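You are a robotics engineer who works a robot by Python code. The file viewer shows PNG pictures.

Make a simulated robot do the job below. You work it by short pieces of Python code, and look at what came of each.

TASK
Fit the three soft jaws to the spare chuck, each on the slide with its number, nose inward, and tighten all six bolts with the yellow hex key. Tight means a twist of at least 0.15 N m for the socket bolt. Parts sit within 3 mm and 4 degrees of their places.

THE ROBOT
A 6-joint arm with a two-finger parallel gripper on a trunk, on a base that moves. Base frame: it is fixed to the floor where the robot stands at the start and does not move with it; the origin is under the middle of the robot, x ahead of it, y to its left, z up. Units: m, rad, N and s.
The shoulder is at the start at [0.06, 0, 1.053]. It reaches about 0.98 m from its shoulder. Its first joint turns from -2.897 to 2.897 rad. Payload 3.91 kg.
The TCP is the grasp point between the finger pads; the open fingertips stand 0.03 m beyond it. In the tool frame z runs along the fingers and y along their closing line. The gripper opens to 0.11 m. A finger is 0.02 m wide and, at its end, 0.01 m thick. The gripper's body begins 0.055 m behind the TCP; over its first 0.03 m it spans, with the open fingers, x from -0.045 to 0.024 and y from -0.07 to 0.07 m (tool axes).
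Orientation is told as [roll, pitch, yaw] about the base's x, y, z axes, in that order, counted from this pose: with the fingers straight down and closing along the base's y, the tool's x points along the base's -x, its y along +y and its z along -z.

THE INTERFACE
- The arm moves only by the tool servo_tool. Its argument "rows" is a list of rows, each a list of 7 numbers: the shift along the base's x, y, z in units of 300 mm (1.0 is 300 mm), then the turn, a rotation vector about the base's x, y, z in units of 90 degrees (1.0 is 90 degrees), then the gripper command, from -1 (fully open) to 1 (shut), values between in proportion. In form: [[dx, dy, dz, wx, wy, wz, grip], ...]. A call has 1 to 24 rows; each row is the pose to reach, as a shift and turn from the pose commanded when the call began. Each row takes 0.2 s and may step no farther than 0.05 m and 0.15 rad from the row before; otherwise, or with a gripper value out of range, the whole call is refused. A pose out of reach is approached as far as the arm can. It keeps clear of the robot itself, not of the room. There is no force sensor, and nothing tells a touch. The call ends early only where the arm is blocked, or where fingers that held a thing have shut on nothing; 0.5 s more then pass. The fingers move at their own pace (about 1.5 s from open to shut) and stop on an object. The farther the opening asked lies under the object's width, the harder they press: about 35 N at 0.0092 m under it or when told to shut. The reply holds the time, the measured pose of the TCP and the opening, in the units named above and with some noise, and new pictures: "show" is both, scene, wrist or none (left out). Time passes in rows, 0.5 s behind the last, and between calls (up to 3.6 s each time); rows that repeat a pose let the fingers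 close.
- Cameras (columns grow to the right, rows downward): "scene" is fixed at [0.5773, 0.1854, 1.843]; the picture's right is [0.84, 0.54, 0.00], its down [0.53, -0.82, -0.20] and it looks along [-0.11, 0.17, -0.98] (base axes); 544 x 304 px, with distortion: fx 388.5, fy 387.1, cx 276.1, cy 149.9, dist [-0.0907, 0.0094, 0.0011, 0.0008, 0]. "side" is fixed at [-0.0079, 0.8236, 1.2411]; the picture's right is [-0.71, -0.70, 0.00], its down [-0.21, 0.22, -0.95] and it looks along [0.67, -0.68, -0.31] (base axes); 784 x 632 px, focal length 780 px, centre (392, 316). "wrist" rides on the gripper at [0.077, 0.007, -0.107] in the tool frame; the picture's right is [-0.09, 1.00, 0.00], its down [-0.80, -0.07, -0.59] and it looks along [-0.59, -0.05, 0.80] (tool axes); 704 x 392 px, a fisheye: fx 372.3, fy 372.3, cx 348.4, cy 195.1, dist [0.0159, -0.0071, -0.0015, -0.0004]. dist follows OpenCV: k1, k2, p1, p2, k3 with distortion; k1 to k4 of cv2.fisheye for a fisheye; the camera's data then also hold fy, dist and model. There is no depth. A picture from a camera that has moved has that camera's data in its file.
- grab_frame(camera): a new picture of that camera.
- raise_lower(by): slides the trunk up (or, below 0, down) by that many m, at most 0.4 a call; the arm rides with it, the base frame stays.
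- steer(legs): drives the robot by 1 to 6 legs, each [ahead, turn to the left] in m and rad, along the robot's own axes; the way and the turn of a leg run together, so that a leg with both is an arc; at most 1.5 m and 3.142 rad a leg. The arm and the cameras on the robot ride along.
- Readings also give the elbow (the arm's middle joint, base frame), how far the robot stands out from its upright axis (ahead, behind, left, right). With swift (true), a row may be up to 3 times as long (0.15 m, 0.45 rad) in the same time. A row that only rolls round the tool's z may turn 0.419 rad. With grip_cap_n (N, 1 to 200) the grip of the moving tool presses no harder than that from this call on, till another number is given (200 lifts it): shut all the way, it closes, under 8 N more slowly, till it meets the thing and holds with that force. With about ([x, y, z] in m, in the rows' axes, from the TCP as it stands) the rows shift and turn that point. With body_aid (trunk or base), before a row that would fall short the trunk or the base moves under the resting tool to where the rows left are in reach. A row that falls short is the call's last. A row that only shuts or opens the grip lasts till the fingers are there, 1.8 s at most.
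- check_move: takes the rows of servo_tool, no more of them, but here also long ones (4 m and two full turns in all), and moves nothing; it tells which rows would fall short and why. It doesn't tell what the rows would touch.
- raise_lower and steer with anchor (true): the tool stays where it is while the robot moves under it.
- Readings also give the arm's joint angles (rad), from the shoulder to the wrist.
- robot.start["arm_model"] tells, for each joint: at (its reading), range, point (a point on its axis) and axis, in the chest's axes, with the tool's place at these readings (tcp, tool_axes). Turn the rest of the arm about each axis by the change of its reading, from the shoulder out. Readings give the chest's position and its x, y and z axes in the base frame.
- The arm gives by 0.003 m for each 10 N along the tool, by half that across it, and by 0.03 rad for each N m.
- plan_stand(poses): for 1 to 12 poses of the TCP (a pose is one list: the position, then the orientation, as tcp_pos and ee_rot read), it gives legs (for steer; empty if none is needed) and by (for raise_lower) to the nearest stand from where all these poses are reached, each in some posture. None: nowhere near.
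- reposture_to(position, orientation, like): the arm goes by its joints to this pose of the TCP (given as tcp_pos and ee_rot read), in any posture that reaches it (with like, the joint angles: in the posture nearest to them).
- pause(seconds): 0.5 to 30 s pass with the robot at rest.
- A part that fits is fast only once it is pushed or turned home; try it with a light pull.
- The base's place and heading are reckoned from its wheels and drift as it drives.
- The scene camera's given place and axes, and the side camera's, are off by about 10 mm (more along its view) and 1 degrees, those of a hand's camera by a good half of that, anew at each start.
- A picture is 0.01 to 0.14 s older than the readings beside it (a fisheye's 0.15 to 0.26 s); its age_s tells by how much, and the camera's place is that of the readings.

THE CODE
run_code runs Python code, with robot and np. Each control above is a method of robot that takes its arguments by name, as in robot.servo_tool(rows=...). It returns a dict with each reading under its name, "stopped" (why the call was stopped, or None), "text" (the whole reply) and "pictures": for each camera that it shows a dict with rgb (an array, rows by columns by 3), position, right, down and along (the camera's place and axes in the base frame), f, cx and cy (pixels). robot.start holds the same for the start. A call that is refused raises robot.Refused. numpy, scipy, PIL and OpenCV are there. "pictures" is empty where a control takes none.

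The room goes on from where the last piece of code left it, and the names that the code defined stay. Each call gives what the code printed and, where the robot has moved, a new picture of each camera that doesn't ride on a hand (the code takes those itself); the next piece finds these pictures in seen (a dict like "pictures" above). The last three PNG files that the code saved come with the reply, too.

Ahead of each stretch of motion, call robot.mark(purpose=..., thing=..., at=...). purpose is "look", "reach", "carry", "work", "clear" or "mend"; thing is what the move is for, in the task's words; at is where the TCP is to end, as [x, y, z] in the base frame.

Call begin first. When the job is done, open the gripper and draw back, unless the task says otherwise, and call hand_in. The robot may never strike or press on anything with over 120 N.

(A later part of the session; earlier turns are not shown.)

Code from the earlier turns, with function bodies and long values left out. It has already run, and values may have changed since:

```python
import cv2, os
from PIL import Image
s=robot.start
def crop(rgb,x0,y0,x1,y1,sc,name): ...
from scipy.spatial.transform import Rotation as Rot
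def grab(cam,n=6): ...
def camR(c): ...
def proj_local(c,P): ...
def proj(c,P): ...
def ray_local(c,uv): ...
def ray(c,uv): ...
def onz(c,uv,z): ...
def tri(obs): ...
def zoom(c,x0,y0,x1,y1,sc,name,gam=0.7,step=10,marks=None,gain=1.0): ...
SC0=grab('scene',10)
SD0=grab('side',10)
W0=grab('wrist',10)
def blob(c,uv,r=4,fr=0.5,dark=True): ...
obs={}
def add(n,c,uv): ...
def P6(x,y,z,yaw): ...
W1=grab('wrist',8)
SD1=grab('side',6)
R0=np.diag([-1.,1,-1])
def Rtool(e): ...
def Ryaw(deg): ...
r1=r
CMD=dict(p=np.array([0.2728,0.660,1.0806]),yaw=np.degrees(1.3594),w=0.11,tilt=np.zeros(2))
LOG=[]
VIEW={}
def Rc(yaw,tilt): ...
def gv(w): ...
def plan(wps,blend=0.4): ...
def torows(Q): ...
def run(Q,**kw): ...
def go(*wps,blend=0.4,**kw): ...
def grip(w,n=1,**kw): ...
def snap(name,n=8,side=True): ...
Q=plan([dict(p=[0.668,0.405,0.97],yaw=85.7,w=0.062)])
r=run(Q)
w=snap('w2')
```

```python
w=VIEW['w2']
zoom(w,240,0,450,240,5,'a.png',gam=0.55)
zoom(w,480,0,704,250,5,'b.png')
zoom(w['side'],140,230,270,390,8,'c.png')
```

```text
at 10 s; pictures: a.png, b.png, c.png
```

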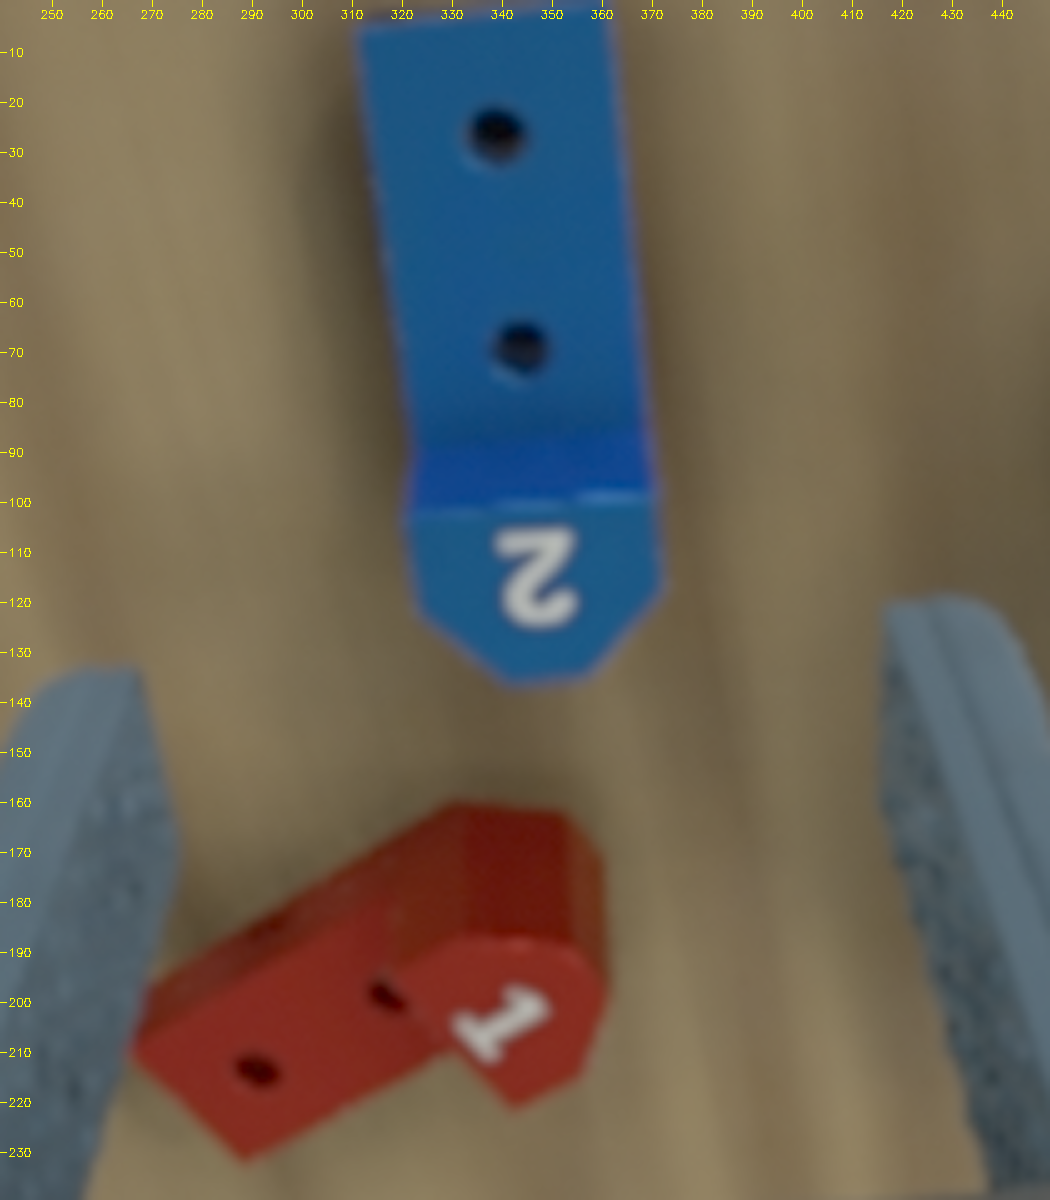

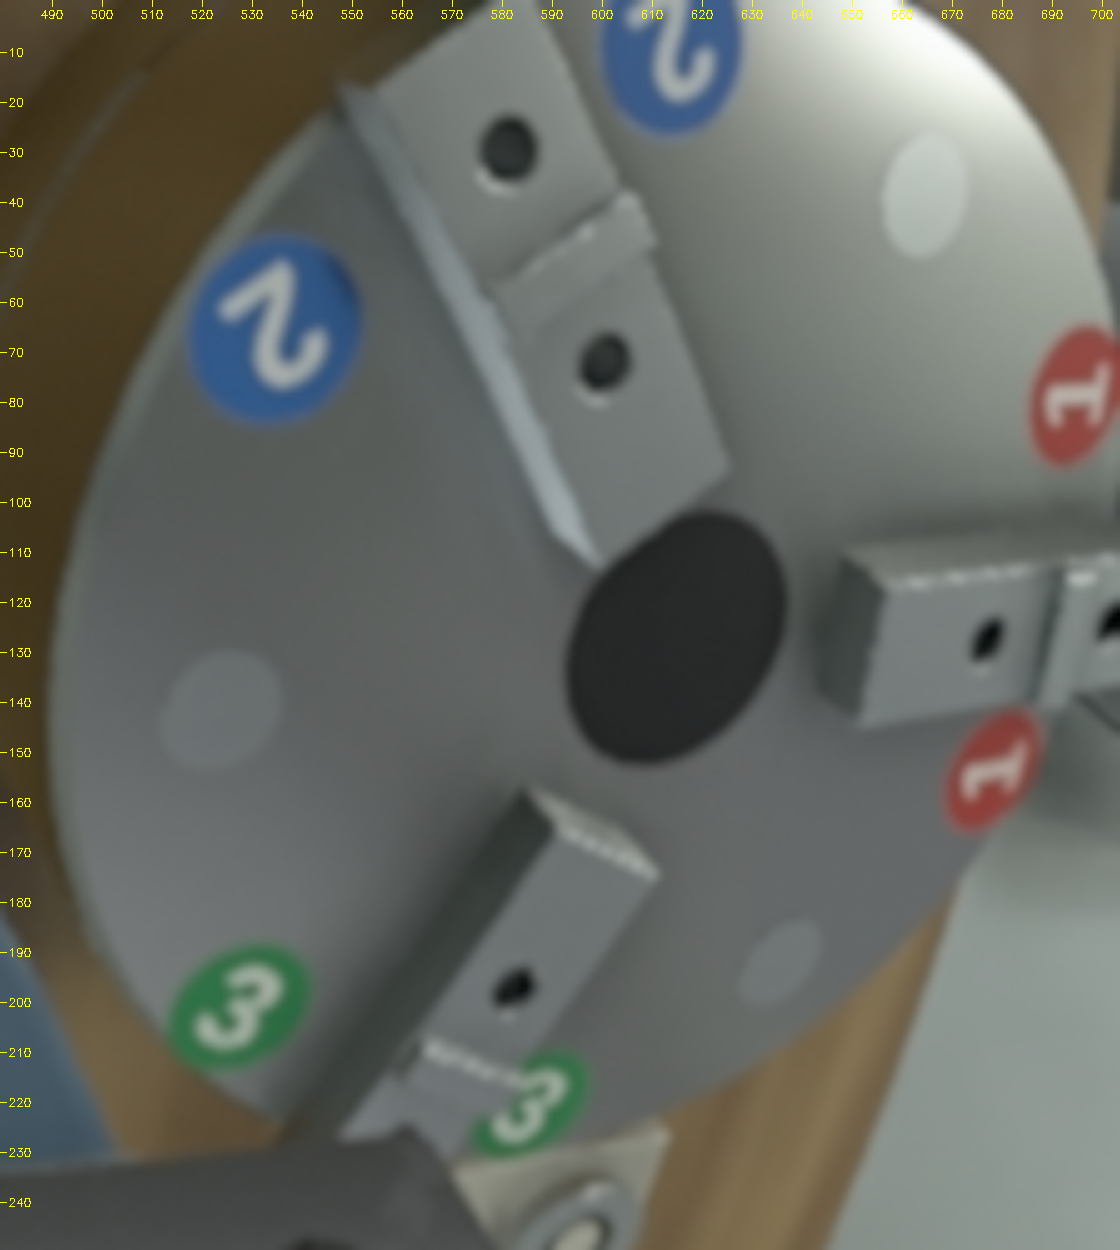

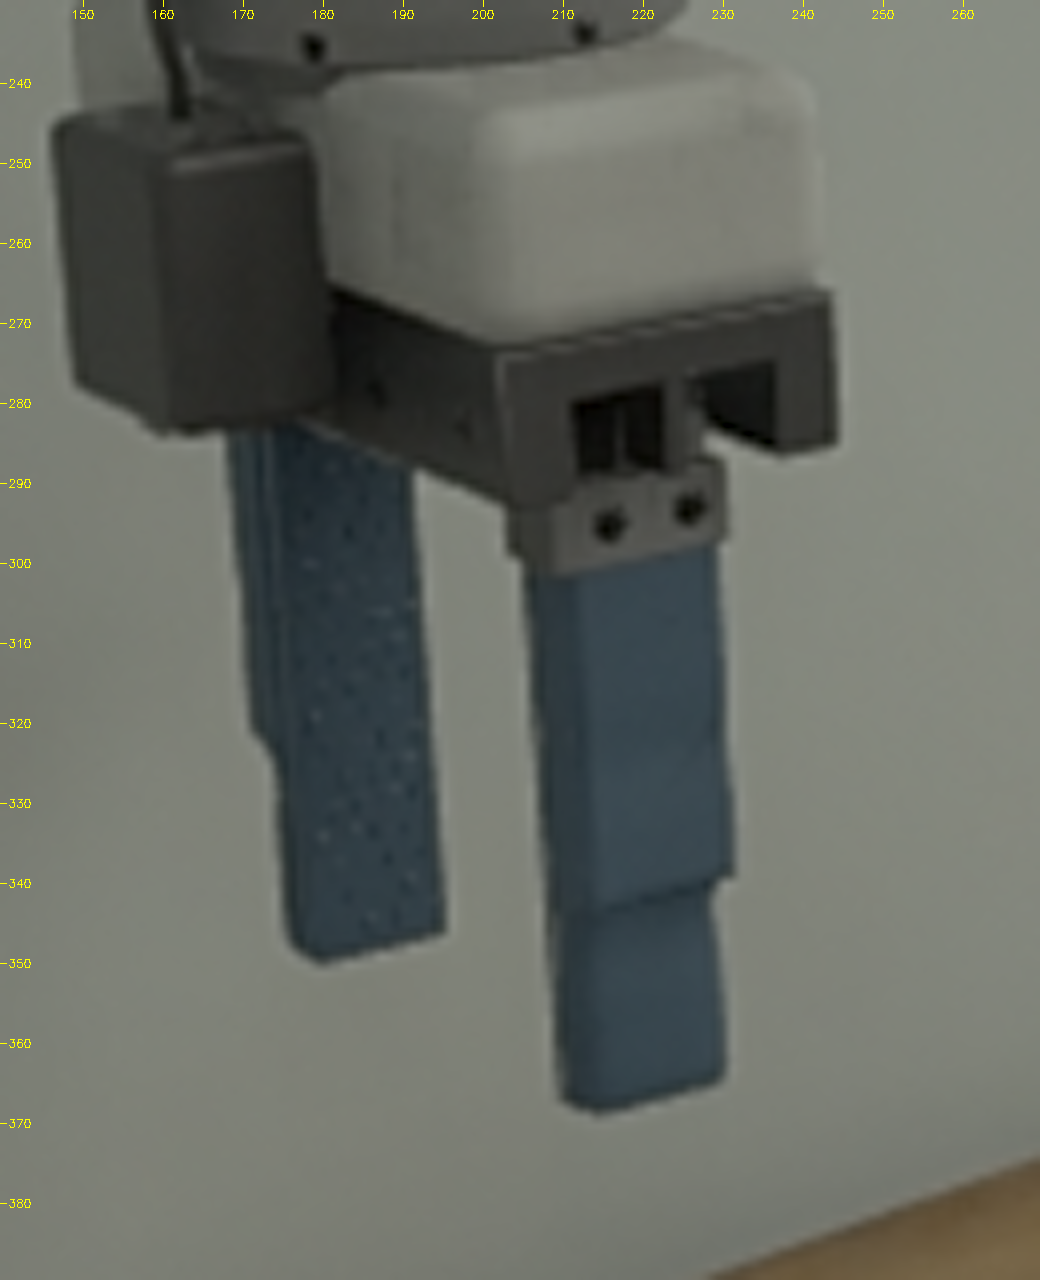

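```python
import scipy.sparse as sp
from scipy.ndimage import map_coordinates, gaussian_filter
PR={}; X={}
def par(n,v,sig):
    v=np.atleast_1d(np.array(v,float)); PR[n]=(v.copy(),np.ones_like(v)*sig); X[n]=v.copy()
def rv2m(v):
    return cv2.Rodrigues(np.asarray(v,float))[0]
def Rz(a): c,s_=np.cos(a),np.sin(a); return np.array([[c,-s_,0],[s_,c,0],[0,0,1.]])
HE_p=np.array([0.077,0.007,-0.107]); HE_R=camR(dict(right=[-0.088,0.9961,-0.001],down=[-0.8008,-0.0715,-0.5946],along=[-0.5925,-0.0511,0.804]))
par('sc',np.zeros(6),[.015,.015,.025,.02,.02,.02]); par('sd',np.zeros(6),[.02,.02,.015,.02,.02,.02]); par('he',np.zeros(6),[.006,.006,.008,.012,.012,.012])
TN={}
def addview(n,sp_=0.001,sr=0.003):
    c=VIEW[n]['cmd']; TN[n]=(c['p'].copy(),Rc(c['yaw'],c['tilt']).as_matrix()@R0)
    par('tp_'+n,np.zeros(6),[sp_]*3+[sr]*3); par('gw_'+n,VIEW[n]['rd']['grip_width'],0.0002)
def tool(x,n):
    p,R=TN[n]; d=x['tp_'+n]; return p+d[:3],rv2m(d[3:])@R
SCR=camR(SC0); SDR=camR(SD0)
def campose(x,v):
    if v.startswith('sc'): return SC0['position']+x['sc'][:3],rv2m(x['sc'][3:])@SCR,SC0
    if v.startswith('sd'): return SD0['position']+x['sd'][:3],rv2m(x['sd'][3:])@SDR,SD0
    p,R=tool(x,v); return p+R@(HE_p+x['he'][:3]),R@rv2m(x['he'][3:])@HE_R,W0
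def img(v):
    if v=='sc': return SC0
    if v=='sd': return SD0
    if v.startswith('sd:'): return VIEW[v[3:]]['side']
    if v.startswith('sc:'): return VIEW[v[3:]]['scene']
    return VIEW[v]
def pj(x,v,P):
    p,R,c=campose(x,v); return proj_local(c,(np.atleast_2d(P)-p)@R)
def cal(v):
    p,R,c=campose(X,v); q=dict(img(v)); q.update(position=p,right=R[:,0],down=R[:,1],along=R[:,2]); return q
OB={}
class Spy(dict):
    def __init__(s,d): super().__init__(d); s.used=set()
    def __getitem__(s,k): s.used.add(k); return super().__getitem__(k)
def addob(name,fn):
    y=Spy(X); fn(y); OB[name]=(fn,sorted(y.used))
def ptob(name,v,f,uv,sig=0.6):
    uv=np.array(uv,float); addob(v+'/'+name,lambda x:((pj(x,v,f(x))-uv)/sig).ravel())
EDG={}
def measure(v,f,ts,rng=3.,mode='rgb',minc=2.0,sign=0):
    a=img(v)['f32']; u=pj(X,v,f(X,ts)); t=pj(X,v,f(X,ts+1e-4))-u; t/=np.linalg.norm(t,axis=1,keepdims=True); n=np.c_[-t[:,1],t[:,0]]
    ss=np.arange(-rng-1.5,rng+1.51,0.25); prof=0
    for o in (-1,0,1):
        G=u[:,None,:]+n[:,None,:]*ss[None,:,None]+t[:,None,:]*o*0.7
        prof=prof+np.stack([map_coordinates(a[...,k],[G[...,1],G[...,0]],order=1,mode='nearest') for k in range(3)],-1)/3
    d=gaussian_filter(prof,(0,2.5,0),order=(0,1,0),mode='nearest')*4
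    lum=d@np.array([.3,.59,.11])
    g=np.linalg.norm(d,axis=2)/1.7 if mode=='rgb' else (np.abs(lum) if sign==0 else np.clip(lum*sign,0,None))
    g=g[:,6:-6]; s2=ss[6:-6]; k=g.argmax(1); i=np.arange(len(k)); ok=(k>0)&(k<len(s2)-1)&(g[i,k]>minc)
    k=np.clip(k,1,len(s2)-2); den=g[i,k-1]-2*g[i,k]+g[i,k+1]; off=s2[k]+0.25*0.5*(g[i,k-1]-g[i,k+1])/np.where(den==0,1,den)
    m=u+n*off[:,None]; ok&=(m[:,0]>2)&(m[:,1]>2)&(m[:,0]<a.shape[1]-3)&(m[:,1]<a.shape[0]-3)
    return ts[ok],m[ok],n[ok]
def edob(name,v,f,ts,sig=0.5,**kw):
    key=v+'/'+name; ts=np.array(ts,float); t,m,n=measure(v,f,ts,**kw); EDG[key]=(name,v,f,ts,sig,kw,m)
    if len(t)<2: OB.pop(key,None); return
    sg=sig*max(1,np.sqrt(len(t)/6))
    addob(key,lambda x:((pj(x,v,f(x,t))-m)*n).sum(1)/sg)
def remeasure(pref='',**k2):
    for key,(name,v,f,ts,sig,kw,m) in list(EDG.items()):
        if pref in key: edob(name,v,f,ts,sig,**{**kw,**k2})
COV={}
def solve(free=None,it=8,show=False):
    names=[n for n in X if free is None or n in free]; idx={}; k=0
    for n in names: idx[n]=k; k+=len(X[n])
    for _ in range(it):
        H=np.zeros((k,k)); b=np.zeros(k)
        for n in names:
            m,sg=PR[n]; i=np.arange(idx[n],idx[n]+len(m)); H[i,i]+=1/sg**2; b[i]+=(X[n]-m)/sg**2
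        for key,(fn,used) in OB.items():
            us=[n for n in used if n in idx]
            if not us: continue
            r0=fn(X); J=[]; ii=[]
            for n in us:
                for j in range(len(X[n])):
                    o=X[n][j]; X[n][j]=o+1e-6; J.append((fn(X)-r0)/1e-6); X[n][j]=o; ii.append(idx[n]+j)
            J=np.array(J).T; wt=1/np.sqrt(1+(r0/1.0)**2) if _<it/2 else 1/(1+(r0/1.5)**2)
            H[np.ix_(ii,ii)]+=J.T@(J*wt[:,None]); b[ii]+=J.T@(r0*wt)
        d=-np.linalg.solve(H,b)
        for n in names: X[n]+=d[idx[n]:idx[n]+len(X[n])]
    C=np.linalg.inv(H)
    for n in names: COV[n]=np.sqrt(np.diag(C))[idx[n]:idx[n]+len(X[n])]
def report(names,thr=1.2):
    for n in names: print(n,(X[n]*1000).round(2),'+-',(COV[n]*1000).round(2))
    bad=[(k,round(float(np.sqrt(np.mean(fn(X)**2))),1)) for k,(fn,u) in OB.items() if np.sqrt(np.mean(fn(X)**2))>thr]
    print('bad',bad)
def seg(fa,fb): return lambda x,t:(lambda A,B:A+(B-A)*t[:,None])(np.ravel(fa(x)),np.ravel(fb(x)))
# fingers
par('fin',[0.01,0.03,0.0],[0.0005,0.0005,0.0005])
def fpt(n,sx,sy,dz=0):
    def f(x):
        p,R=tool(x,n); F=x['fin']; return p+R@np.array([sx*F[0],sy*(x['gw_'+n][0]/2+F[2]),F[1]-dz])
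    return f
# chuck: u outward along slide, v left, h above slide top
par('ch',[0.4826,0.4547,0.900,np.radians(182.4)],[.03,.03,.03,.05])
par('chs',[0.056,0.088,0.012],[.003,.003,.003]); par('chk',[0.077,0.033,0.012,0.0195],[.004,.004,.002,.002]); par('sl',[0.0125,0.031,0.103,0.004],[.002,.003,.003,.001])
SA={1:0,2:np.radians(120),3:np.radians(240)}
def sfr(x,k): c=x['ch']; return c[:3],Rz(c[3]+SA[k])
def spt(k,g): 
    def f(x): p,R=sfr(x,k); return p+np.array(g(x))@R.T
    return f
def shole(k,o): return spt(k,lambda x:[x['chs'][o],0,0])
def stick(k,sg): return spt(k,lambda x:[x['chk'][0],sg*x['chk'][1],-x['chs'][2]])
bore=spt(1,lambda x:[0,0,-x['chs'][2]])
def circ(fc,fr): return lambda x,t:np.ravel(fc(x))+fr(x)*np.c_[np.cos(t),np.sin(t),0*t]
# jaws: origin at inner hole on the top face, u toward the tail
par('js',[0.0165,0.047,-0.015,-0.027,-0.040,0.005,0.026,0.019],0.003) # hw,tail,wall,shoulder,tip,tiphw,noseh,bodyh
par('jz',0.829,0.03); par('jhr',0.004,0.001)
for k,(a,b,c) in {2:(0.6682,0.4096,-94.3),1:(0.7117,0.5196,24.9),3:(0.4839,0.3009,-2.9)}.items(): par('j%d'%k,[a,b,np.radians(c)],[.03,.03,.1])
def jtab(k): return lambda x:(np.r_[x['j%d'%k][:2],x['jz'][0]],Rz(x['j%d'%k][2]))
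def jloc(x,nm,sg=1):
    hw,tail,wall,sh,tip,thw,nh,bh=x['js']
    if nm=='ho': return np.array([x['chs'][1]-x['chs'][0],0,0])
    return np.array({'hi':[0,0,0],'tail':[tail,sg*hw,0],'wall0':[wall,sg*hw,0],'wall':[wall,sg*hw,nh],'sh':[sh,sg*hw,nh],'tip':[tip,sg*thw,nh],'tailb':[tail,sg*hw,-bh],'shb':[sh,sg*hw,-bh]}[nm],float)
def jpt(fr,nm,sg=1):
    def f(x): p,R=fr(x); return p+R@jloc(x,nm,sg)
    return f
def free(n,P): par('P'+n,P,0.05); return lambda x:x['P'+n]
addview('w1'); addview('w2')
for v,pts in {'w1':[(217.6,139.6),(228.3,174),(470,118.3),(466.6,156.5)],'w2':[(267.8,133),(275.7,169.7),(416.6,120.3),(415.3,158.5)]}.items():
    for (sx,sy),uv in zip([(1,-1),(-1,-1),(1,1),(-1,1)],pts): ptob('f%d%d'%(sx,sy),v,fpt(v,sx,sy),uv,0.8)
ptob('fa','sd:w1',fpt('w1',1,-1),(167,438.3)); ptob('fb','sd:w1',fpt('w1',-1,-1),(129,447.3))
ptob('fa','sd:w2',fpt('w2',1,-1),(195.3,346.3)); ptob('fb','sd:w2',fpt('w2',-1,-1),(179.5,350.2))
for k in (1,2,3):
    for o,nm in enumerate('io'):
        for v in ('sc','sd'): ptob('s%d%s'%(k,nm),v,shole(k,o),obs['s%d%s'%(k,nm)][v],0.4)
for v in ('sc','sd'): ptob('cc',v,bore,obs['cc'][v],0.8)
w=VIEW['w2']
for k,o,uv in [(2,1,(581.3,29.7)),(2,0,(600.5,72)),(1,0,(677,127.3)),(3,0,(582.5,197))]: ptob('s%d%d'%(k,o),'w2',shole(k,o),blob(w,uv,9))
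ptob('s31','w1',shole(3,1),blob(W1,(59.5,26.5),7))
for k,nm,a,b in [(2,'hi',(351.2,175),(344,69)),(2,'ho',(344.2,184.4),(339.2,26.6)),(1,'hi',(386,149.4),None),(1,'ho',(397.7,151),(291,213.6)),(3,'hi',(270.4,171.8),None),(3,'ho',(280,178.6),None)]:
    ptob('j%d'%k+nm,'sc',jpt(jtab(k),nm),blob(SC0,a,3),0.4)
    if b: ptob('j%d'%k+nm,'w2',jpt(jtab(k),nm),blob(w,b,8))
ptob('j1ho','sd',jpt(jtab(1),'ho'),obs['j1o']['sd'])
for k,v,L in [(2,'w2',[('tail',1,(311,5.3)),('wall',1,(320.8,102.8)),('wall',-1,(371.3,98.3)),('sh',1,(323.3,122)),('sh',-1,(373,117.3)),('tip',1,(341,136.8)),('tip',-1,(357.5,135.3))]),
  (1,'w2',[('tail',-1,(265.8,210)),('tail',1,(288.3,232)),('wall',1,(342.5,221.5)),('sh',1,(355.8,214.6))]),
  (1,'sd',[('tail',1,(41,482.3)),('tail',-1,(64,467)),('wall',1,(89.7,469.8)),('wall',-1,(111,454.6)),('tailb',1,(43,499)),('sh',-1,(122.3,456.5))]),
  (2,'sd',[('wall',1,(185.5,436)),('wall',-1,(201.5,448)),('tail',1,(238,439.8))])]:
    for nm,sg,uv in L: ptob('j%d%s%d'%(k,nm,sg),v,jpt(jtab(k),nm,sg),uv,0.9)
par('blk',[0.5,0.203,0.841,0.035],[.03,.03,.03,.05]); par('bls',[0.04,0.06,0.04,0.004],[.002,.003,.003,.002])
BIJ={0:(-1,.5),1:(0,.5),2:(1,.5),3:(-1,-.5),4:(0,-.5),5:(1,-.5)}
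def bpt(g): return lambda x:x['blk'][:3]+Rz(x['blk'][3])@np.array(g(x))
def bhead(i): return bpt(lambda x:[BIJ[i][0]*x['bls'][0],BIJ[i][1]*x['bls'][0],x['bls'][3]])
def bcor(a,b): return bpt(lambda x:[a*x['bls'][1],b*x['bls'][2],0])
for v in ('sc','sd'):
    for i in range(6): ptob('b%d'%i,v,bhead(i),obs['b%d'%i][v],0.5)
    for n,(a,b) in {'bc0':(-1,1),'bc1':(1,1),'bc2':(-1,-1)}.items(): ptob(n,v,bcor(a,b),obs[n][v],0.7)
solve(it=12)
report(['sc','sd','he','fin','ch','chs','js','jz','j1','j2','j3','blk','bls','tp_w1','tp_w2'])
```

```text
sc [-1.43  0.37 -2.82 -4.92 -5.01 13.99] +- [8.42 9.08 6.43 9.19 8.04 4.54]
sd [ 4.54 -6.25 -9.55 -1.03  5.06 -9.52] +- [4.13 2.52 2.55 2.28 2.22 2.82]
he [ 1.47  3.09 -5.48  5.86 -1.86  2.61] +- [0.86 0.74 0.95 3.77 4.42 3.01]
fin [ 9.53 30.    0.63] +- [0.13 0.5  0.26]
ch [ 480.    447.83  891.   3186.49] +- [1.38 0.86 1.03 3.65]
chs [55.88 87.62 11.47] +- [0.38 0.54 0.78]
js [ 17.07  49.08 -14.63 -28.64 -41.92   5.89  25.86  19.33] +- [0.25 0.56 0.44 0.52 0.64 0.47 0.57 1.09]
jz [820.22] +- [1.33]
j1 [711.6  518.52 443.91] +- [1.2  1.27 9.76]
j2 [  669.3    407.26 -1634.05] +- [1.05 1.05 6.65]
j3 [485.84 295.57 -37.72] +- [ 1.7   1.75 43.23]
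blk [500.96 195.   829.5   43.02] +- [1.62 1.94 1.54 6.3 ]
bls [39.85 59.83 39.44  3.69] +- [0.35 0.6  0.62 0.54]
tp_w1 [ 0.46  0.02  0.13 -0.83 -1.33 -0.54] +- [0.95 0.93 0.9  2.86 2.69 2.65]
tp_w2 [-0.46  0.02 -0.06  0.96  0.54  1.42] +- [0.95 0.93 0.89 2.8  2.64 2.5 ]
bad []
at 10 s; pictures: none, as the robot has not moved
```

```python
robot.mark(purpose='reach',thing='soft jaw 2 (blue)',at=[0.669,0.405,0.836])
r=go(dict(p=[0.6692,0.4052,0.86],yaw=86.4,v=0.15),dict(z=0.8365,v=0.06))
w=snap('w3'); zoom(w,0,0,704,392,2,'a.png',step=50)
addview('w3')
```

```text
t 11.4 n 8 cmd [0.6692 0.4052 0.8365] 86.4 | err mm [ 1.  -1.  -0.1] rp [-0.002  0.   ] dyaw -0.06 w 0.0629 q7 -1.288
w3 cam in tool(read) [ 0.0777  0.0053 -0.1064] (cmd) [ 0.0786  0.0046 -0.1063]
at 11 s; pictures: scene, side, a.png
```

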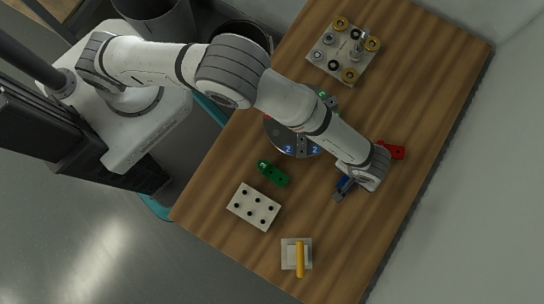

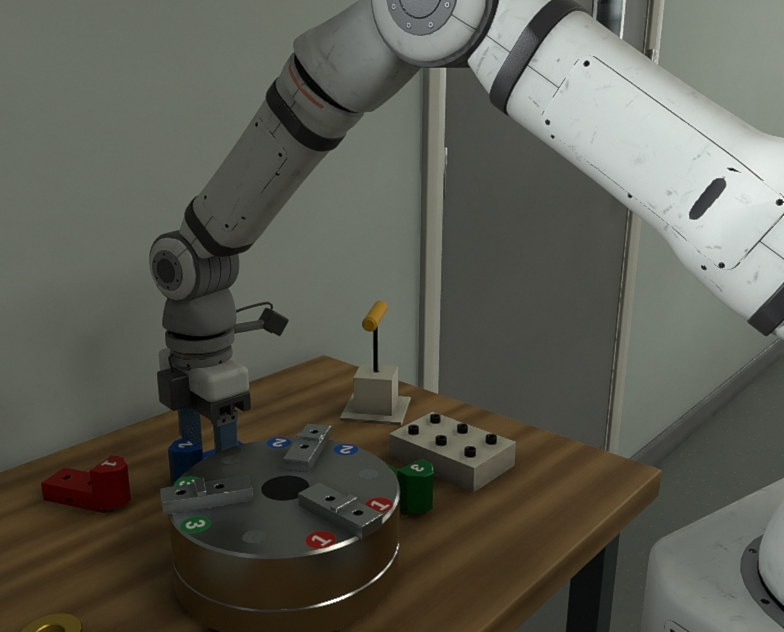

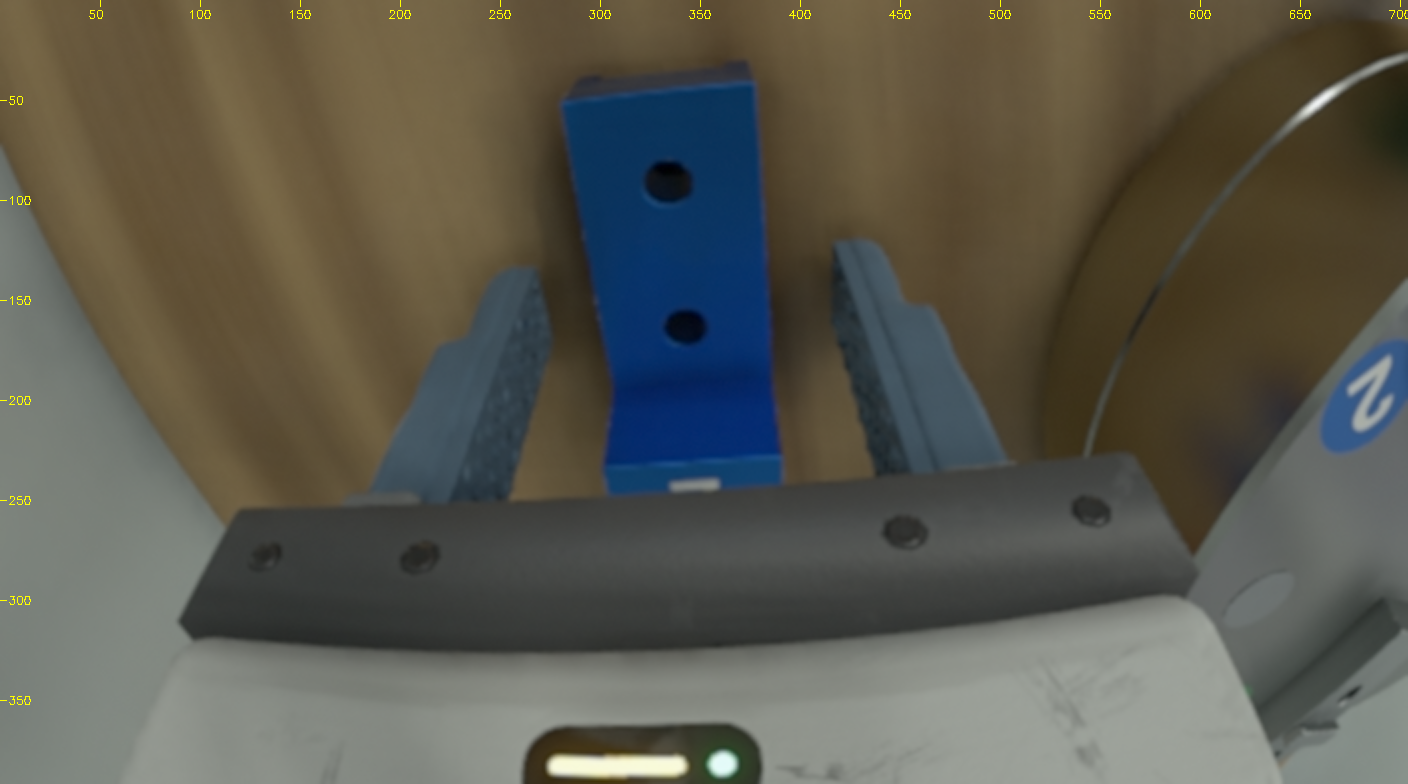

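```python
TC=np.linspace(0,2*np.pi,24,endpoint=False)
def LS(a=0.1,b=0.9,n=10): return np.linspace(a,b,n)
def jedges(v,tag,fr,L,**kw):
    for e in L:
        if e in('hi','ho'): edob(tag+e,v,circ(jpt(fr,e),lambda x:x['jhr'][0]),TC,0.6,**kw)
        else:
            a,sa,b,sb=e[:4]; ts=LS(*e[4:]) 
            edob(tag+'%s%d%s%d'%(a,sa,b,sb),v,seg(jpt(fr,a,sa),jpt(fr,b,sb)),ts,0.5,**kw)
def fedges(v,n=None,far=True,**kw):
    n=n or v
    for sy in(1,-1):
        edob('fe%d'%sy,v,seg(fpt(n,1,sy),fpt(n,-1,sy)),LS(.15,.85,8),0.4,**kw)
        if far: edob('ff%d'%sy,v,seg(fpt(n,-1,sy),fpt(n,-1,sy,0.04)),LS(.1,.9,12),0.4,**kw)
def over(v,x0,y0,x1,y1,sc,name,gam=0.6,extra=None,gain=1.0):
    im=zoom(img(v),x0,y0,x1,y1,sc,None,gam=gam,step=10 if sc>=4 else 50,gain=gain)
    T=lambda u:(int(round((u[0]-x0+.5)*sc-.5)),int(round((u[1]-y0+.5)*sc-.5)))
    for key,(nm,vv,f,ts,sig,kw,m) in EDG.items():
        if vv!=v: continue
        for u in pj(X,v,f(X,ts)): cv2.circle(im,T(u),1,(255,0,255),-1)
        for u in m: cv2.circle(im,T(u),1,(0,255,0),-1)
    if extra is not None:
        for u in pj(X,v,extra): cv2.circle(im,T(u),1,(255,255,0),-1)
    if name: Image.fromarray(im).save(name)
    return im
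par('shr',0.0037,0.001)
def cedges(v,holes=(),sticks=(),bo=False,**kw):
    for k,o in holes: edob('H%d%d'%(k,o),v,circ(shole(k,o),lambda x:x['shr'][0]),TC,0.6,**kw)
    for k,sg in sticks: edob('K%d%d'%(k,sg),v,circ(stick(k,sg),lambda x:x['chk'][2]),TC,0.4,**kw)
    if bo: edob('bore',v,circ(bore,lambda x:x['chk'][3]),TC,0.4,**kw)
w=VIEW['w3']
ptob('j2hi','w3',jpt(jtab(2),'hi'),blob(w,(342.5,163),14)); ptob('j2ho','w3',jpt(jtab(2),'ho'),blob(w,(334,90.5),16))
ptob('k2a','w2',stick(2,1),(534.3,65),1.); ptob('k3a','w2',stick(3,-1),(527.5,200.5),1.); ptob('k1a','w2',stick(1,-1),(678,153.8),1.)
solve()
jedges('w3','J2',jtab(2),['hi','ho',('tail',1,'tail',-1),('tail',1,'wall0',1),('tail',-1,'wall0',-1),('wall',1,'wall',-1),('wall0',1,'wall',1),('wall0',-1,'wall',-1)],rng=4)
jedges('w2','J2',jtab(2),['hi','ho',('tail',1,'wall0',1),('tail',-1,'wall0',-1),('sh',1,'tip',1),('sh',-1,'tip',-1),('tip',1,'tip',-1,.25,.75,4),('wall',1,'sh',1,.2,.8,4),('wall',-1,'sh',-1,.2,.8,4)])
for v in('w1','w2','w3'): fedges(v)
cedges('w2',[(2,0),(2,1)],[(2,1),(3,-1),(1,-1)],True)
cedges('w1',[],[(3,1)])
cedges('sd',[],[(1,-1),(3,1),(2,1),(2,-1)],True,rng=2)
cedges('sc',[],[],True,rng=2)
solve(); remeasure(rng=2); solve()
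report(['sc','sd','he','fin','ch','chs','chk','shr','jhr','js','jz','j1','j2','j3','blk','bls','tp_w1','tp_w2','tp_w3'])
over('w3',220,10,480,270,4,'a.png'); over('w2',480,0,704,250,4,'b.png'); over('sd',150,410,410,570,5,'c.png')
```

```text
sc [ 1.59  1.07 -1.6  -6.24 -2.19 14.91] +- [8.05 8.87 4.8  9.   7.62 3.99]
sd [ 3.92 -5.55 -9.58 -1.41  5.78 -9.81] +- [2.64 1.83 1.59 1.45 1.41 2.16]
he [ 1.39  3.   -5.1   3.67 -2.52  4.72] +- [0.49 0.33 0.71 1.5  2.69 1.68]
fin [ 9.52 30.    0.39] +- [0.1  0.5  0.15]
ch [ 480.02  447.84  890.21 3187.91] +- [0.84 0.66 0.86 2.37]
chs [55.96 87.74 11.44] +- [0.25 0.34 0.16]
chk [79.89 33.98 11.69 20.67] +- [0.31 0.17 0.07 0.14]
shr [3.94] +- [0.12]
jhr [4.17] +- [0.07]
js [ 17.38  49.72 -14.64 -29.07 -42.23   5.83  24.52  19.88] +- [0.09 0.27 0.28 0.36 0.33 0.28 0.36 1.07]
jz [819.71] +- [0.99]
j1 [711.44 518.3  442.39] +- [0.82 0.88 9.51]
j2 [  669.36   407.17 -1634.87] +- [0.68 0.71 2.73]
j3 [485.73 295.02 -37.24] +- [ 1.24  1.47 43.22]
blk [500.86 194.22 828.58  43.41] +- [1.16 1.39 1.25 5.91]
bls [39.92 59.93 39.55  3.68] +- [0.31 0.54 0.59 0.54]
tp_w1 [ 0.55  0.11 -0.54 -2.26 -3.44  0.08] +- [0.89 0.87 0.79 2.69 2.38 2.48]
tp_w2 [-0.35 -0.46 -0.88  1.9   0.36  3.31] +- [0.68 0.68 0.69 2.45 1.82 1.99]
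tp_w3 [-0.21  0.38  1.5   0.58  0.3  -2.02] +- [0.68 0.7  0.72 2.93 2.73 2.36]
bad [('w2/j1tail-1', 1.3), ('sd/j1sh-1', 1.4)]
at 11 s; pictures: a.png, b.png, c.png
```

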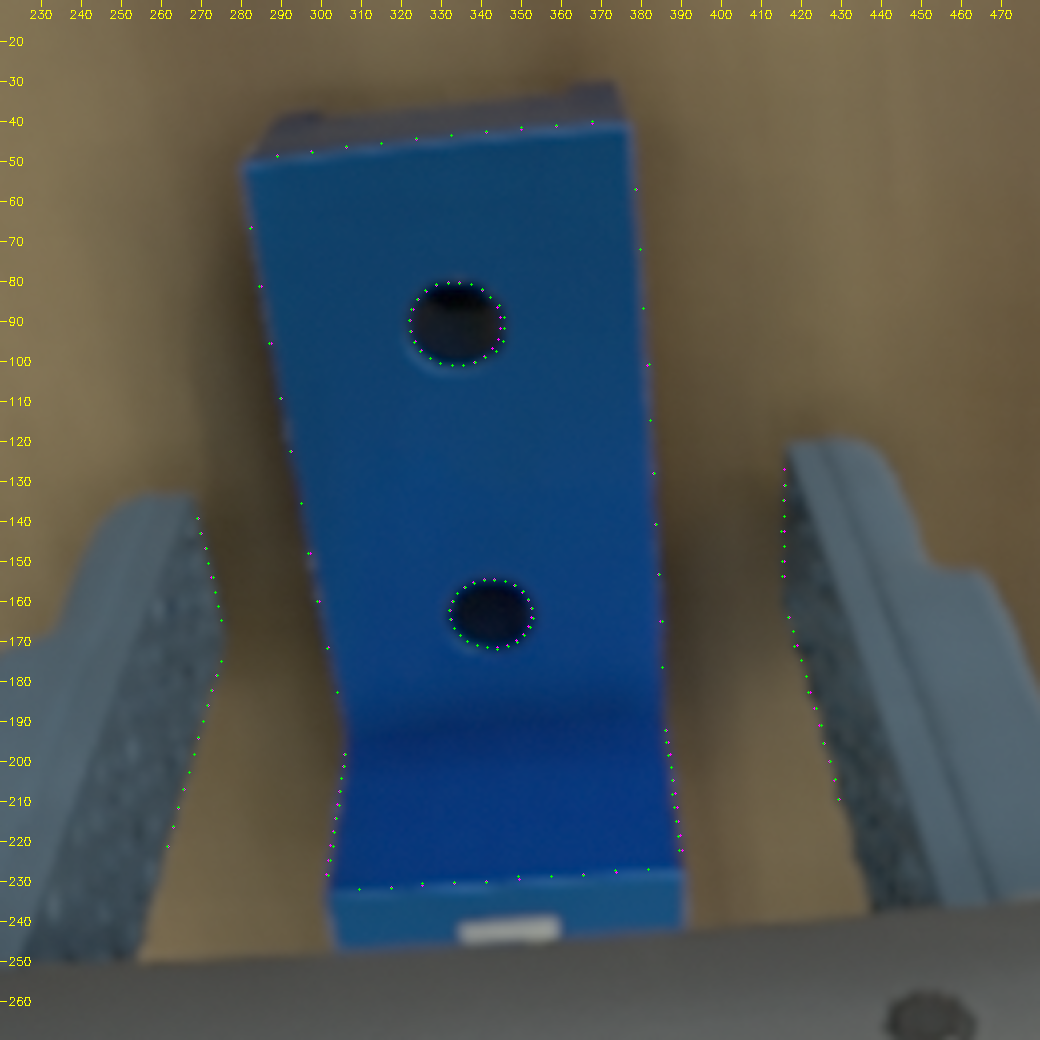

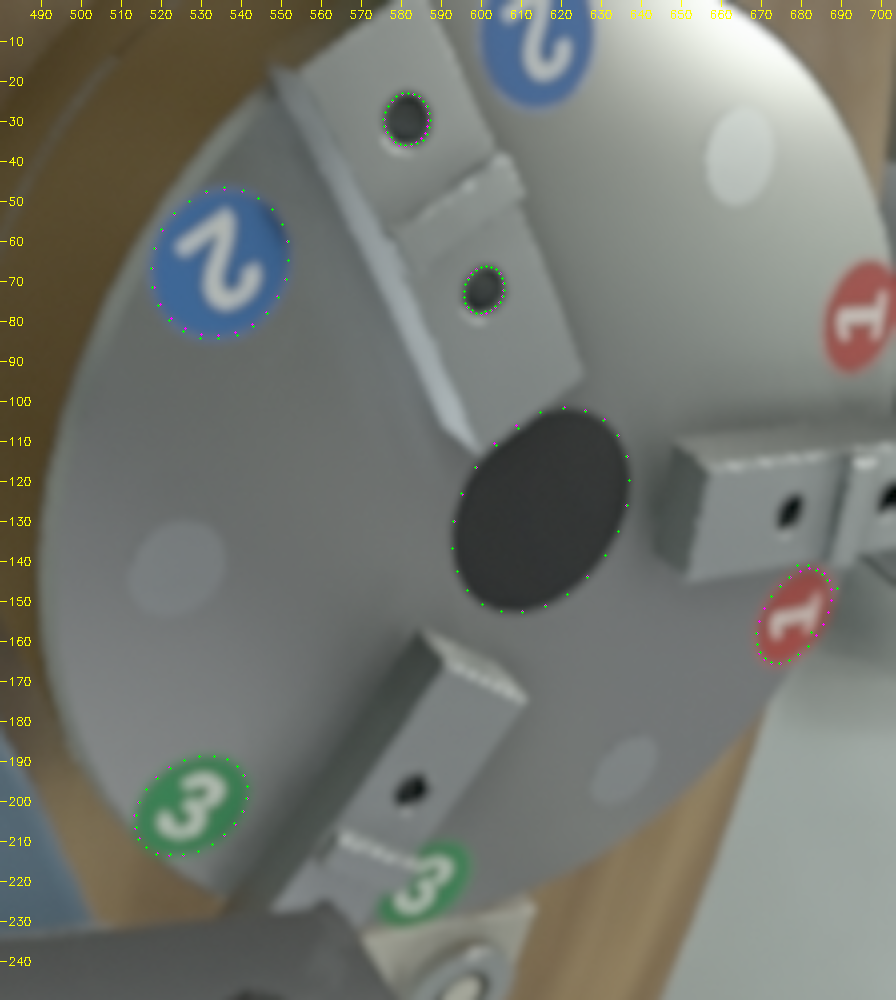

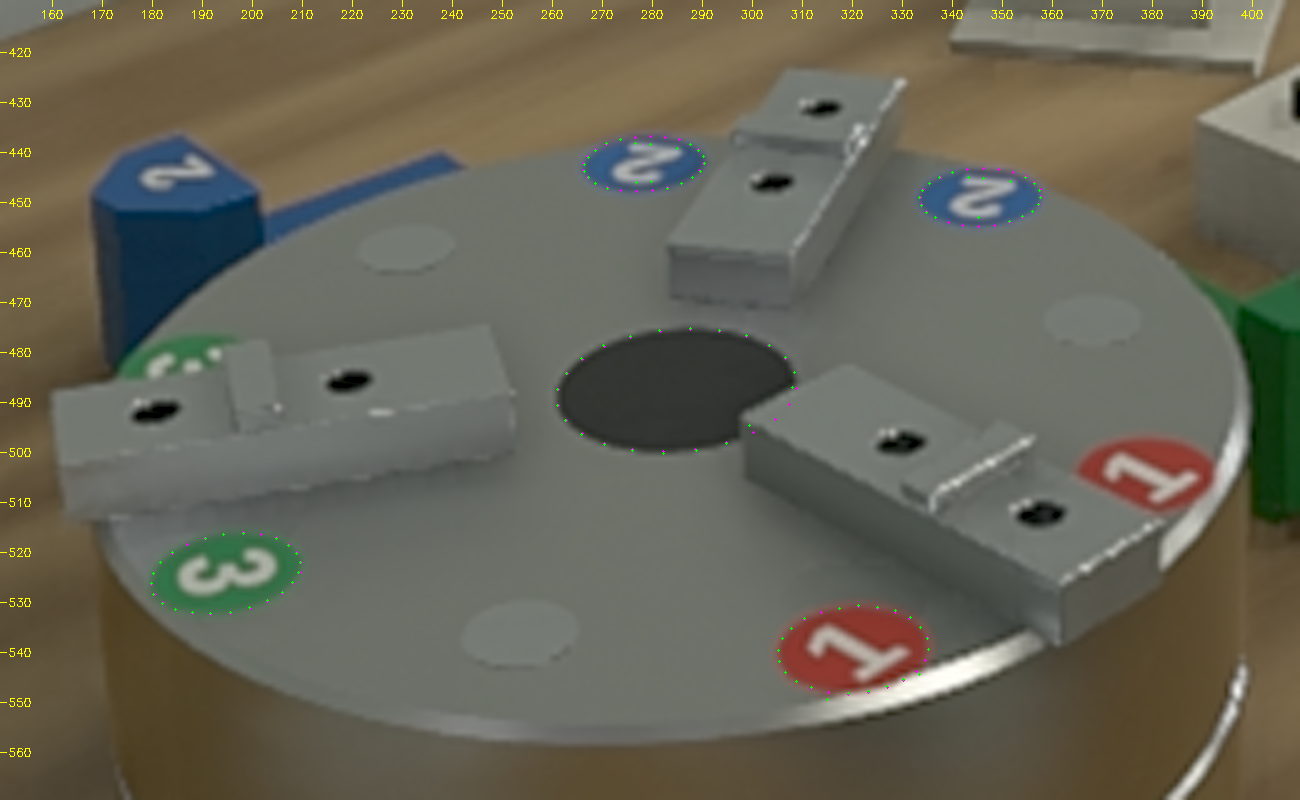

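```python
w3b=grab('wrist',8)
for q in (VIEW['w3'],w3b): print(blob(q,(342.5,163),14),blob(q,(334,90.5),16),q['position'],q['along'],q['age_s'])
for i in range(4):
    p=robot.grab_frame(camera='wrist')['pictures']['wrist']; print(blob(p,(334,90.5),16),p['age_s'],p['position'])
par('wi',[0,0,0,0],[0.01,2,2,0.01]); par('sdi',[0,0,0,0],[0.01,2,2,0.001]); par('sci',[0,0,0,0],[0.01,2,2,0.01])
def pj(x,v,P):
    p,R,c=campose(x,v); u=proj_local(c,(np.atleast_2d(P)-p)@R)
    k=x['sci' if c is SC0 else 'sdi' if c is SD0 else 'wi']; c0=np.array([c['cx'],c['cy']]); d=u-c0
    return c0+k[1:3]+d*(1+k[0]+k[3]*(d*d).sum(1,keepdims=True)/c['f']**2)
def uray(v,uv):
    p,R,c=campose(X,v); k=X['sci' if c is SC0 else 'sdi' if c is SD0 else 'wi']; c0=np.array([c['cx'],c['cy']])
    e=np.atleast_2d(np.array(uv,float))-c0-k[1:3]; d=e.copy()
    for i in range(4): d=e/(1+k[0]+k[3]*(d*d).sum(1,keepdims=True)/c['f']**2)
    return p,ray_local(c,d+c0)@R.T
def uz(v,uv,z):
    p,d=uray(v,uv); return p+d*((z-p[2])/d[:,2])[:,None]
for k,(fn,u) in list(OB.items()): addob(k,fn)
solve()
report(['sc','sd','he','wi','sdi','sci','fin','ch','chs','chk','js','jz','j2','blk','bls','tp_w1','tp_w2','tp_w3'])
```

```text
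[342.5041 162.9256] [333.882   90.1796] [0.6597 0.327  0.9428] [ 0.0915  0.5878 -0.8039] 0.167
[342.5038 162.9208] [333.887   90.1816] [0.6597 0.327  0.9428] [ 0.0915  0.5878 -0.8039] 0.167
[333.8894  90.1764] 0.167 [0.6597 0.327  0.9428]
[333.8886  90.1886] 0.167 [0.6597 0.327  0.9428]
[333.9152  90.1635] 0.167 [0.6597 0.327  0.9428]
[333.8775  90.1796] 0.167 [0.6597 0.327  0.9428]
sc [ 0.38  1.38 -1.95 -5.79 -3.81 15.18] +- [ 8.29  9.16 10.22  9.65  8.45  4.13]
sd [ 2.96 -5.21 -9.36 -0.99  6.06 -8.41] +- [4.24 2.55 2.6  2.73 2.5  3.37]
he [ 0.51  2.95 -3.36  1.25 -3.88  2.93] +- [0.65 0.33 1.04 3.94 4.67 2.99]
wi [  -9.01 1225.34 -184.14    2.48] +- [   4.44 1717.26 1436.28    3.08]
sdi [   2.83 -173.71  257.92   -0.03] +- [   6.76 1891.63 1960.84    1.  ]
sci [   0.53  113.42 -237.79    0.11] +- [   9.23 1950.91 1942.02    9.92]
fin [ 9.51 29.99  0.28] +- [0.1  0.5  0.16]
ch [ 480.36  447.79  889.96 3189.24] +- [0.85 0.67 0.87 2.58]
chs [55.93 87.68 11.4 ] +- [0.25 0.35 0.16]
chk [79.86 33.98 11.69 20.66] +- [0.32 0.18 0.07 0.14]
js [ 17.38  49.65 -14.67 -29.15 -42.3    5.84  24.47  20.01] +- [0.09 0.27 0.28 0.37 0.33 0.28 0.37 1.08]
jz [819.47] +- [1.]
j2 [  669.65   407.1  -1634.61] +- [0.7  0.72 2.81]
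blk [501.46 194.44 828.5   44.41] +- [1.23 1.43 1.25 6.08]
bls [39.87 59.86 39.48  3.69] +- [0.32 0.55 0.6  0.54]
tp_w1 [ 0.29  0.24 -0.48 -0.96 -2.32  0.65] +- [0.9  0.87 0.8  2.78 2.5  2.58]
tp_w2 [-0.33 -0.26 -1.23  0.54 -1.28  2.39] +- [0.68 0.69 0.71 2.57 2.16 2.1 ]
tp_w3 [ 0.03  0.05  1.78  0.42  0.21 -1.85] +- [0.69 0.72 0.73 2.93 2.73 2.4 ]
bad [('sd/j1sh-1', 1.3)]
at 11 s; pictures: none, as the robot has not moved
```

```python
PR['tp_w3'][1][2]=0.004
for n in('wi','sdi','sci'): PR[n][1][:]=[0.004,0.7,0.7,0.002]
r=grip(0.0)
w=snap('w4'); addview('w4')
def syaw(k): return np.degrees(X['ch'][3]+SA[k])
tg=spt(2,lambda x:[x['chs'][0]+0.002,0,0])(X)
robot.mark(purpose='carry',thing='soft jaw 2 (blue)',at=[float(tg[0]),float(tg[1]),0.923])
if 0.028<r['grip_width']<0.038:
    r=go(dict(z=0.955,v=0.18,yaw=100),dict(p=[tg[0],tg[1],0.958],yaw=syaw(2)-180),dict(z=0.942,v=0.04),dict(t=0.2))
    w=snap('w5'); addview('w5'); zoom(w,0,0,704,392,2,'a.png',step=50); zoom(w['side'],220,300,420,500,5,'b.png')
```

```text
t 12.8 n 1 cmd [0.6692 0.4052 0.8365] 86.4 | err mm [ 1.2 -1.   0.4] rp [-0.002  0.   ] dyaw -0.06 w 0.0349 q7 -1.286
w4 cam in tool(read) [ 0.0785  0.0053 -0.1062] (cmd) [ 0.0794  0.0043 -0.1066]
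t 14.9 n 13 cmd [0.5117 0.3991 0.942 ] 122.73 | err mm [61.3  2.1 14.5] rp [-0.006 -0.001] dyaw -8.65 w 0.0 q7 -1.747
STOPPED t: 14.9
tcp_pos: [0.573, 0.4012, 0.9565]
ee_rot: [-0.006, -0.001, 1.991]
grip_width: 0.0
joint angles: [1.11, 0.499, 0.0, 1.82, 0.003, 0.819, -1.747]
elbow: [0.286, 0.3279, 1.3865]
joints allow a turn about the tool's z of: [4.712, -1.222]
trunk travel left (down, up): [-0.478, 0.132]
robot x, y, heading: [0.0589, 0.2164, 1.352]
stands out: [0.346, 0.26, 0.28, 0.53]
chest position: [0.0542, 0.2137, 1.0529]
chest axes: [[0.2099, 0.9777, 0.0], [-0.9777, 0.2099, -0.0002], [-0.0002, 0.0, 1.0]]
stopped in row 8: the held thing left the tool; the commanded pose is now the measured one
w5 cam in tool(read) [ 0.0804  0.0045 -0.1068] (cmd) [ 0.1102 -0.0356 -0.1212]
at 15 s; pictures: scene, side, a.png, b.png
```

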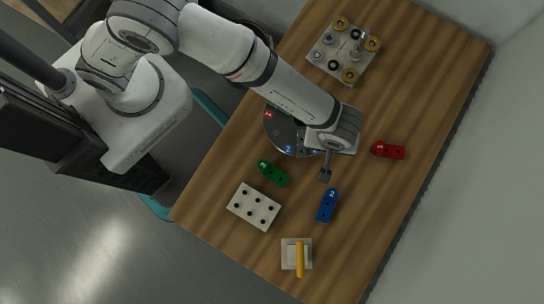

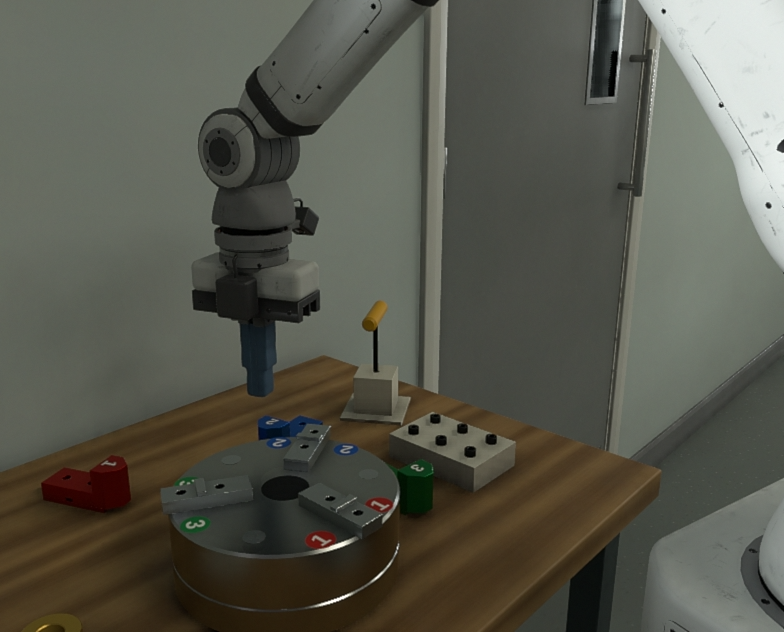

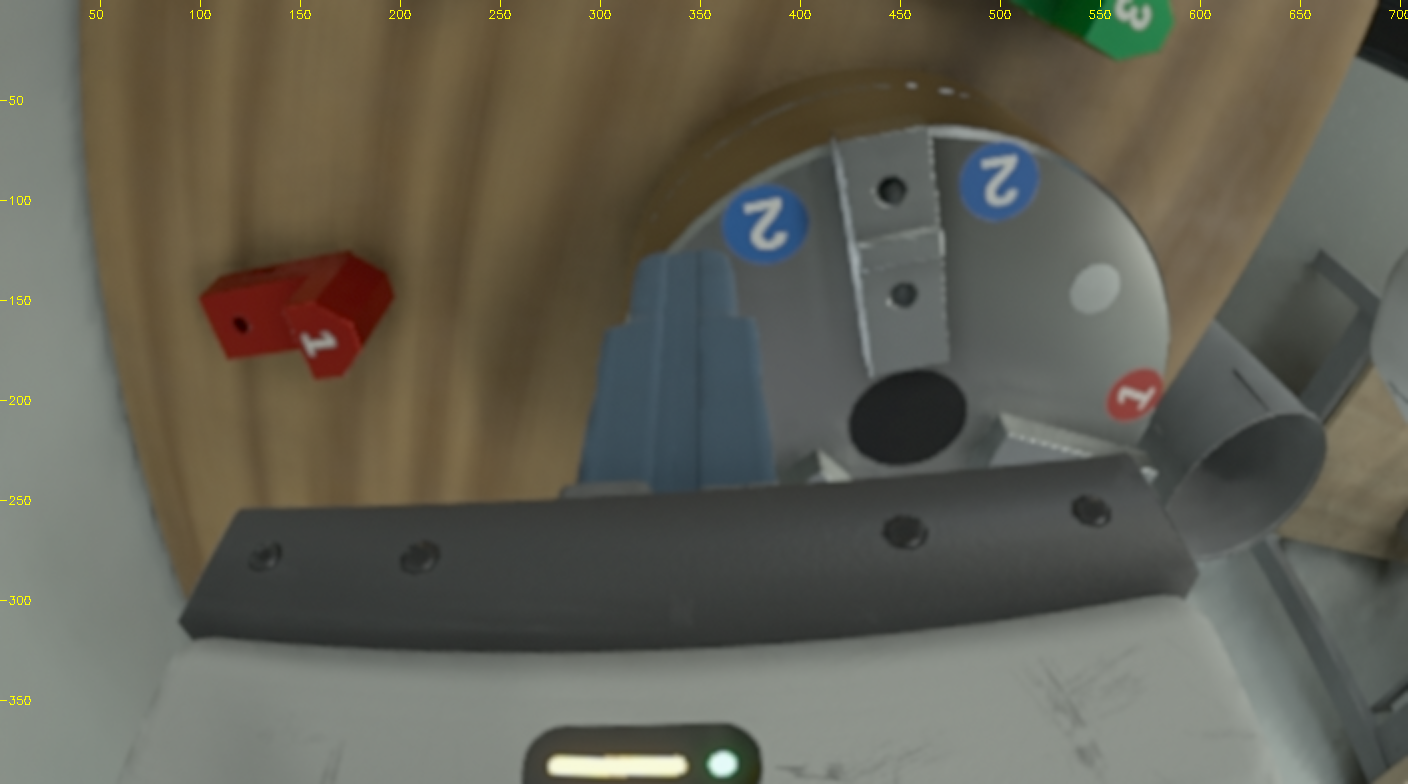

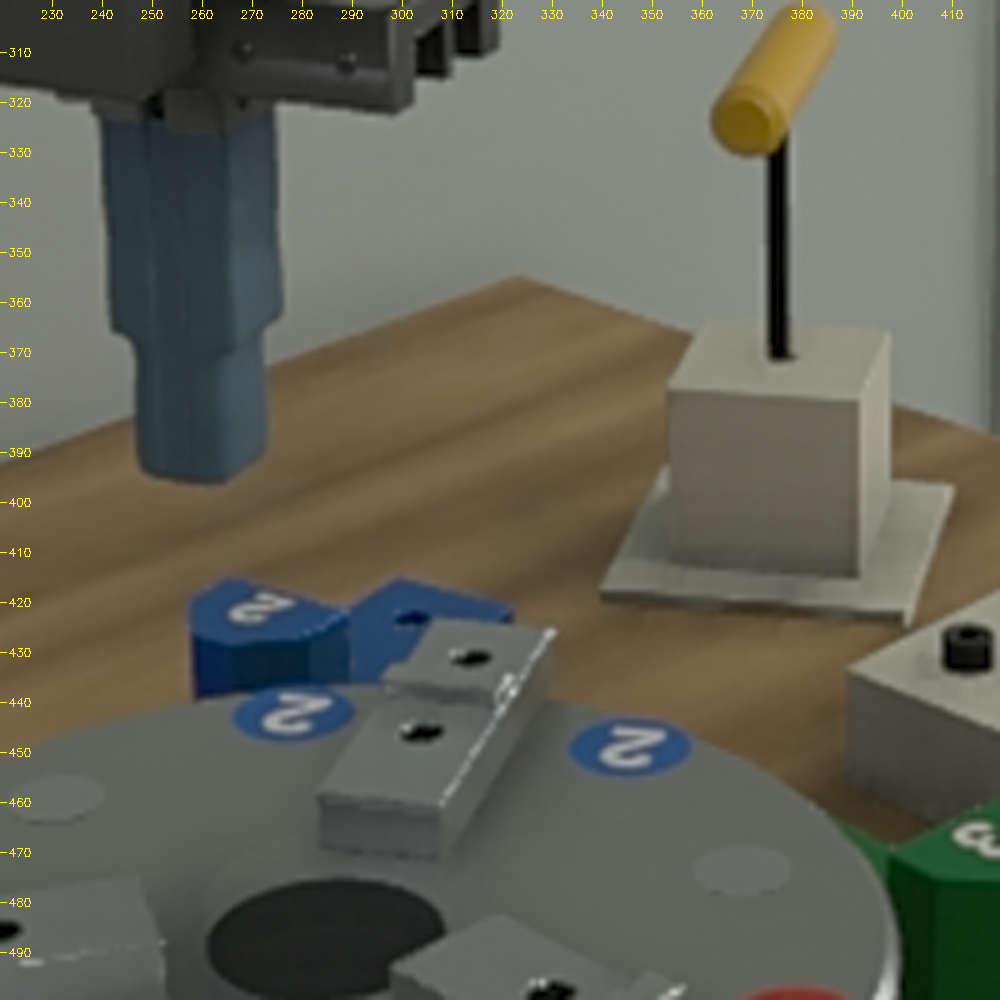

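```python
rd=LOG[-1][1]
CMD.update(p=np.array(rd['tcp_pos']),yaw=np.degrees(rd['ee_rot'][2]),w=0.0)
VIEW['w5']['cmd']=dict(CMD); addview('w5',0.003,0.008)
w=VIEW['w4']; print(w['rd']['text'])
for q in (VIEW['w3'],w): print(blob(q,(342.5,163),14),blob(q,(334,90.5),16))
zoom(w,220,10,480,270,4,'a.png',gam=0.55)
zoom(w['side'],140,350,280,500,7,'b.png')
VIEW['w5']['scene']=grab('scene',8); zoom(VIEW['w5']['scene'],240,130,420,290,6,'c.png')
```

```text
t: 12.8
tcp_pos: [0.6704, 0.4042, 0.8369]
ee_rot: [-0.002, 0.0, 1.507]
grip_width: 0.0349
joint angles: [1.141, 0.874, 0.0, 1.494, -0.002, 0.771, -1.286]
elbow: [0.3897, 0.3439, 1.283]
joints allow a turn about the tool's z of: [4.189, -1.571]
trunk travel left (down, up): [-0.478, 0.132]
robot x, y, heading: [0.0589, 0.2164, 1.352]
stands out: [0.37, 0.26, 0.28, 0.62]
chest position: [0.0544, 0.2137, 1.0529]
chest axes: [[0.2099, 0.9777, 0.0], [-0.9777, 0.2099, 0.0], [0.0, 0.0, 1.0]]
[342.5041 162.9256] [333.882   90.1796]
[343.2166 164.6285] [335.0051  91.2503]
at 15 s; pictures: a.png, b.png, c.png
```

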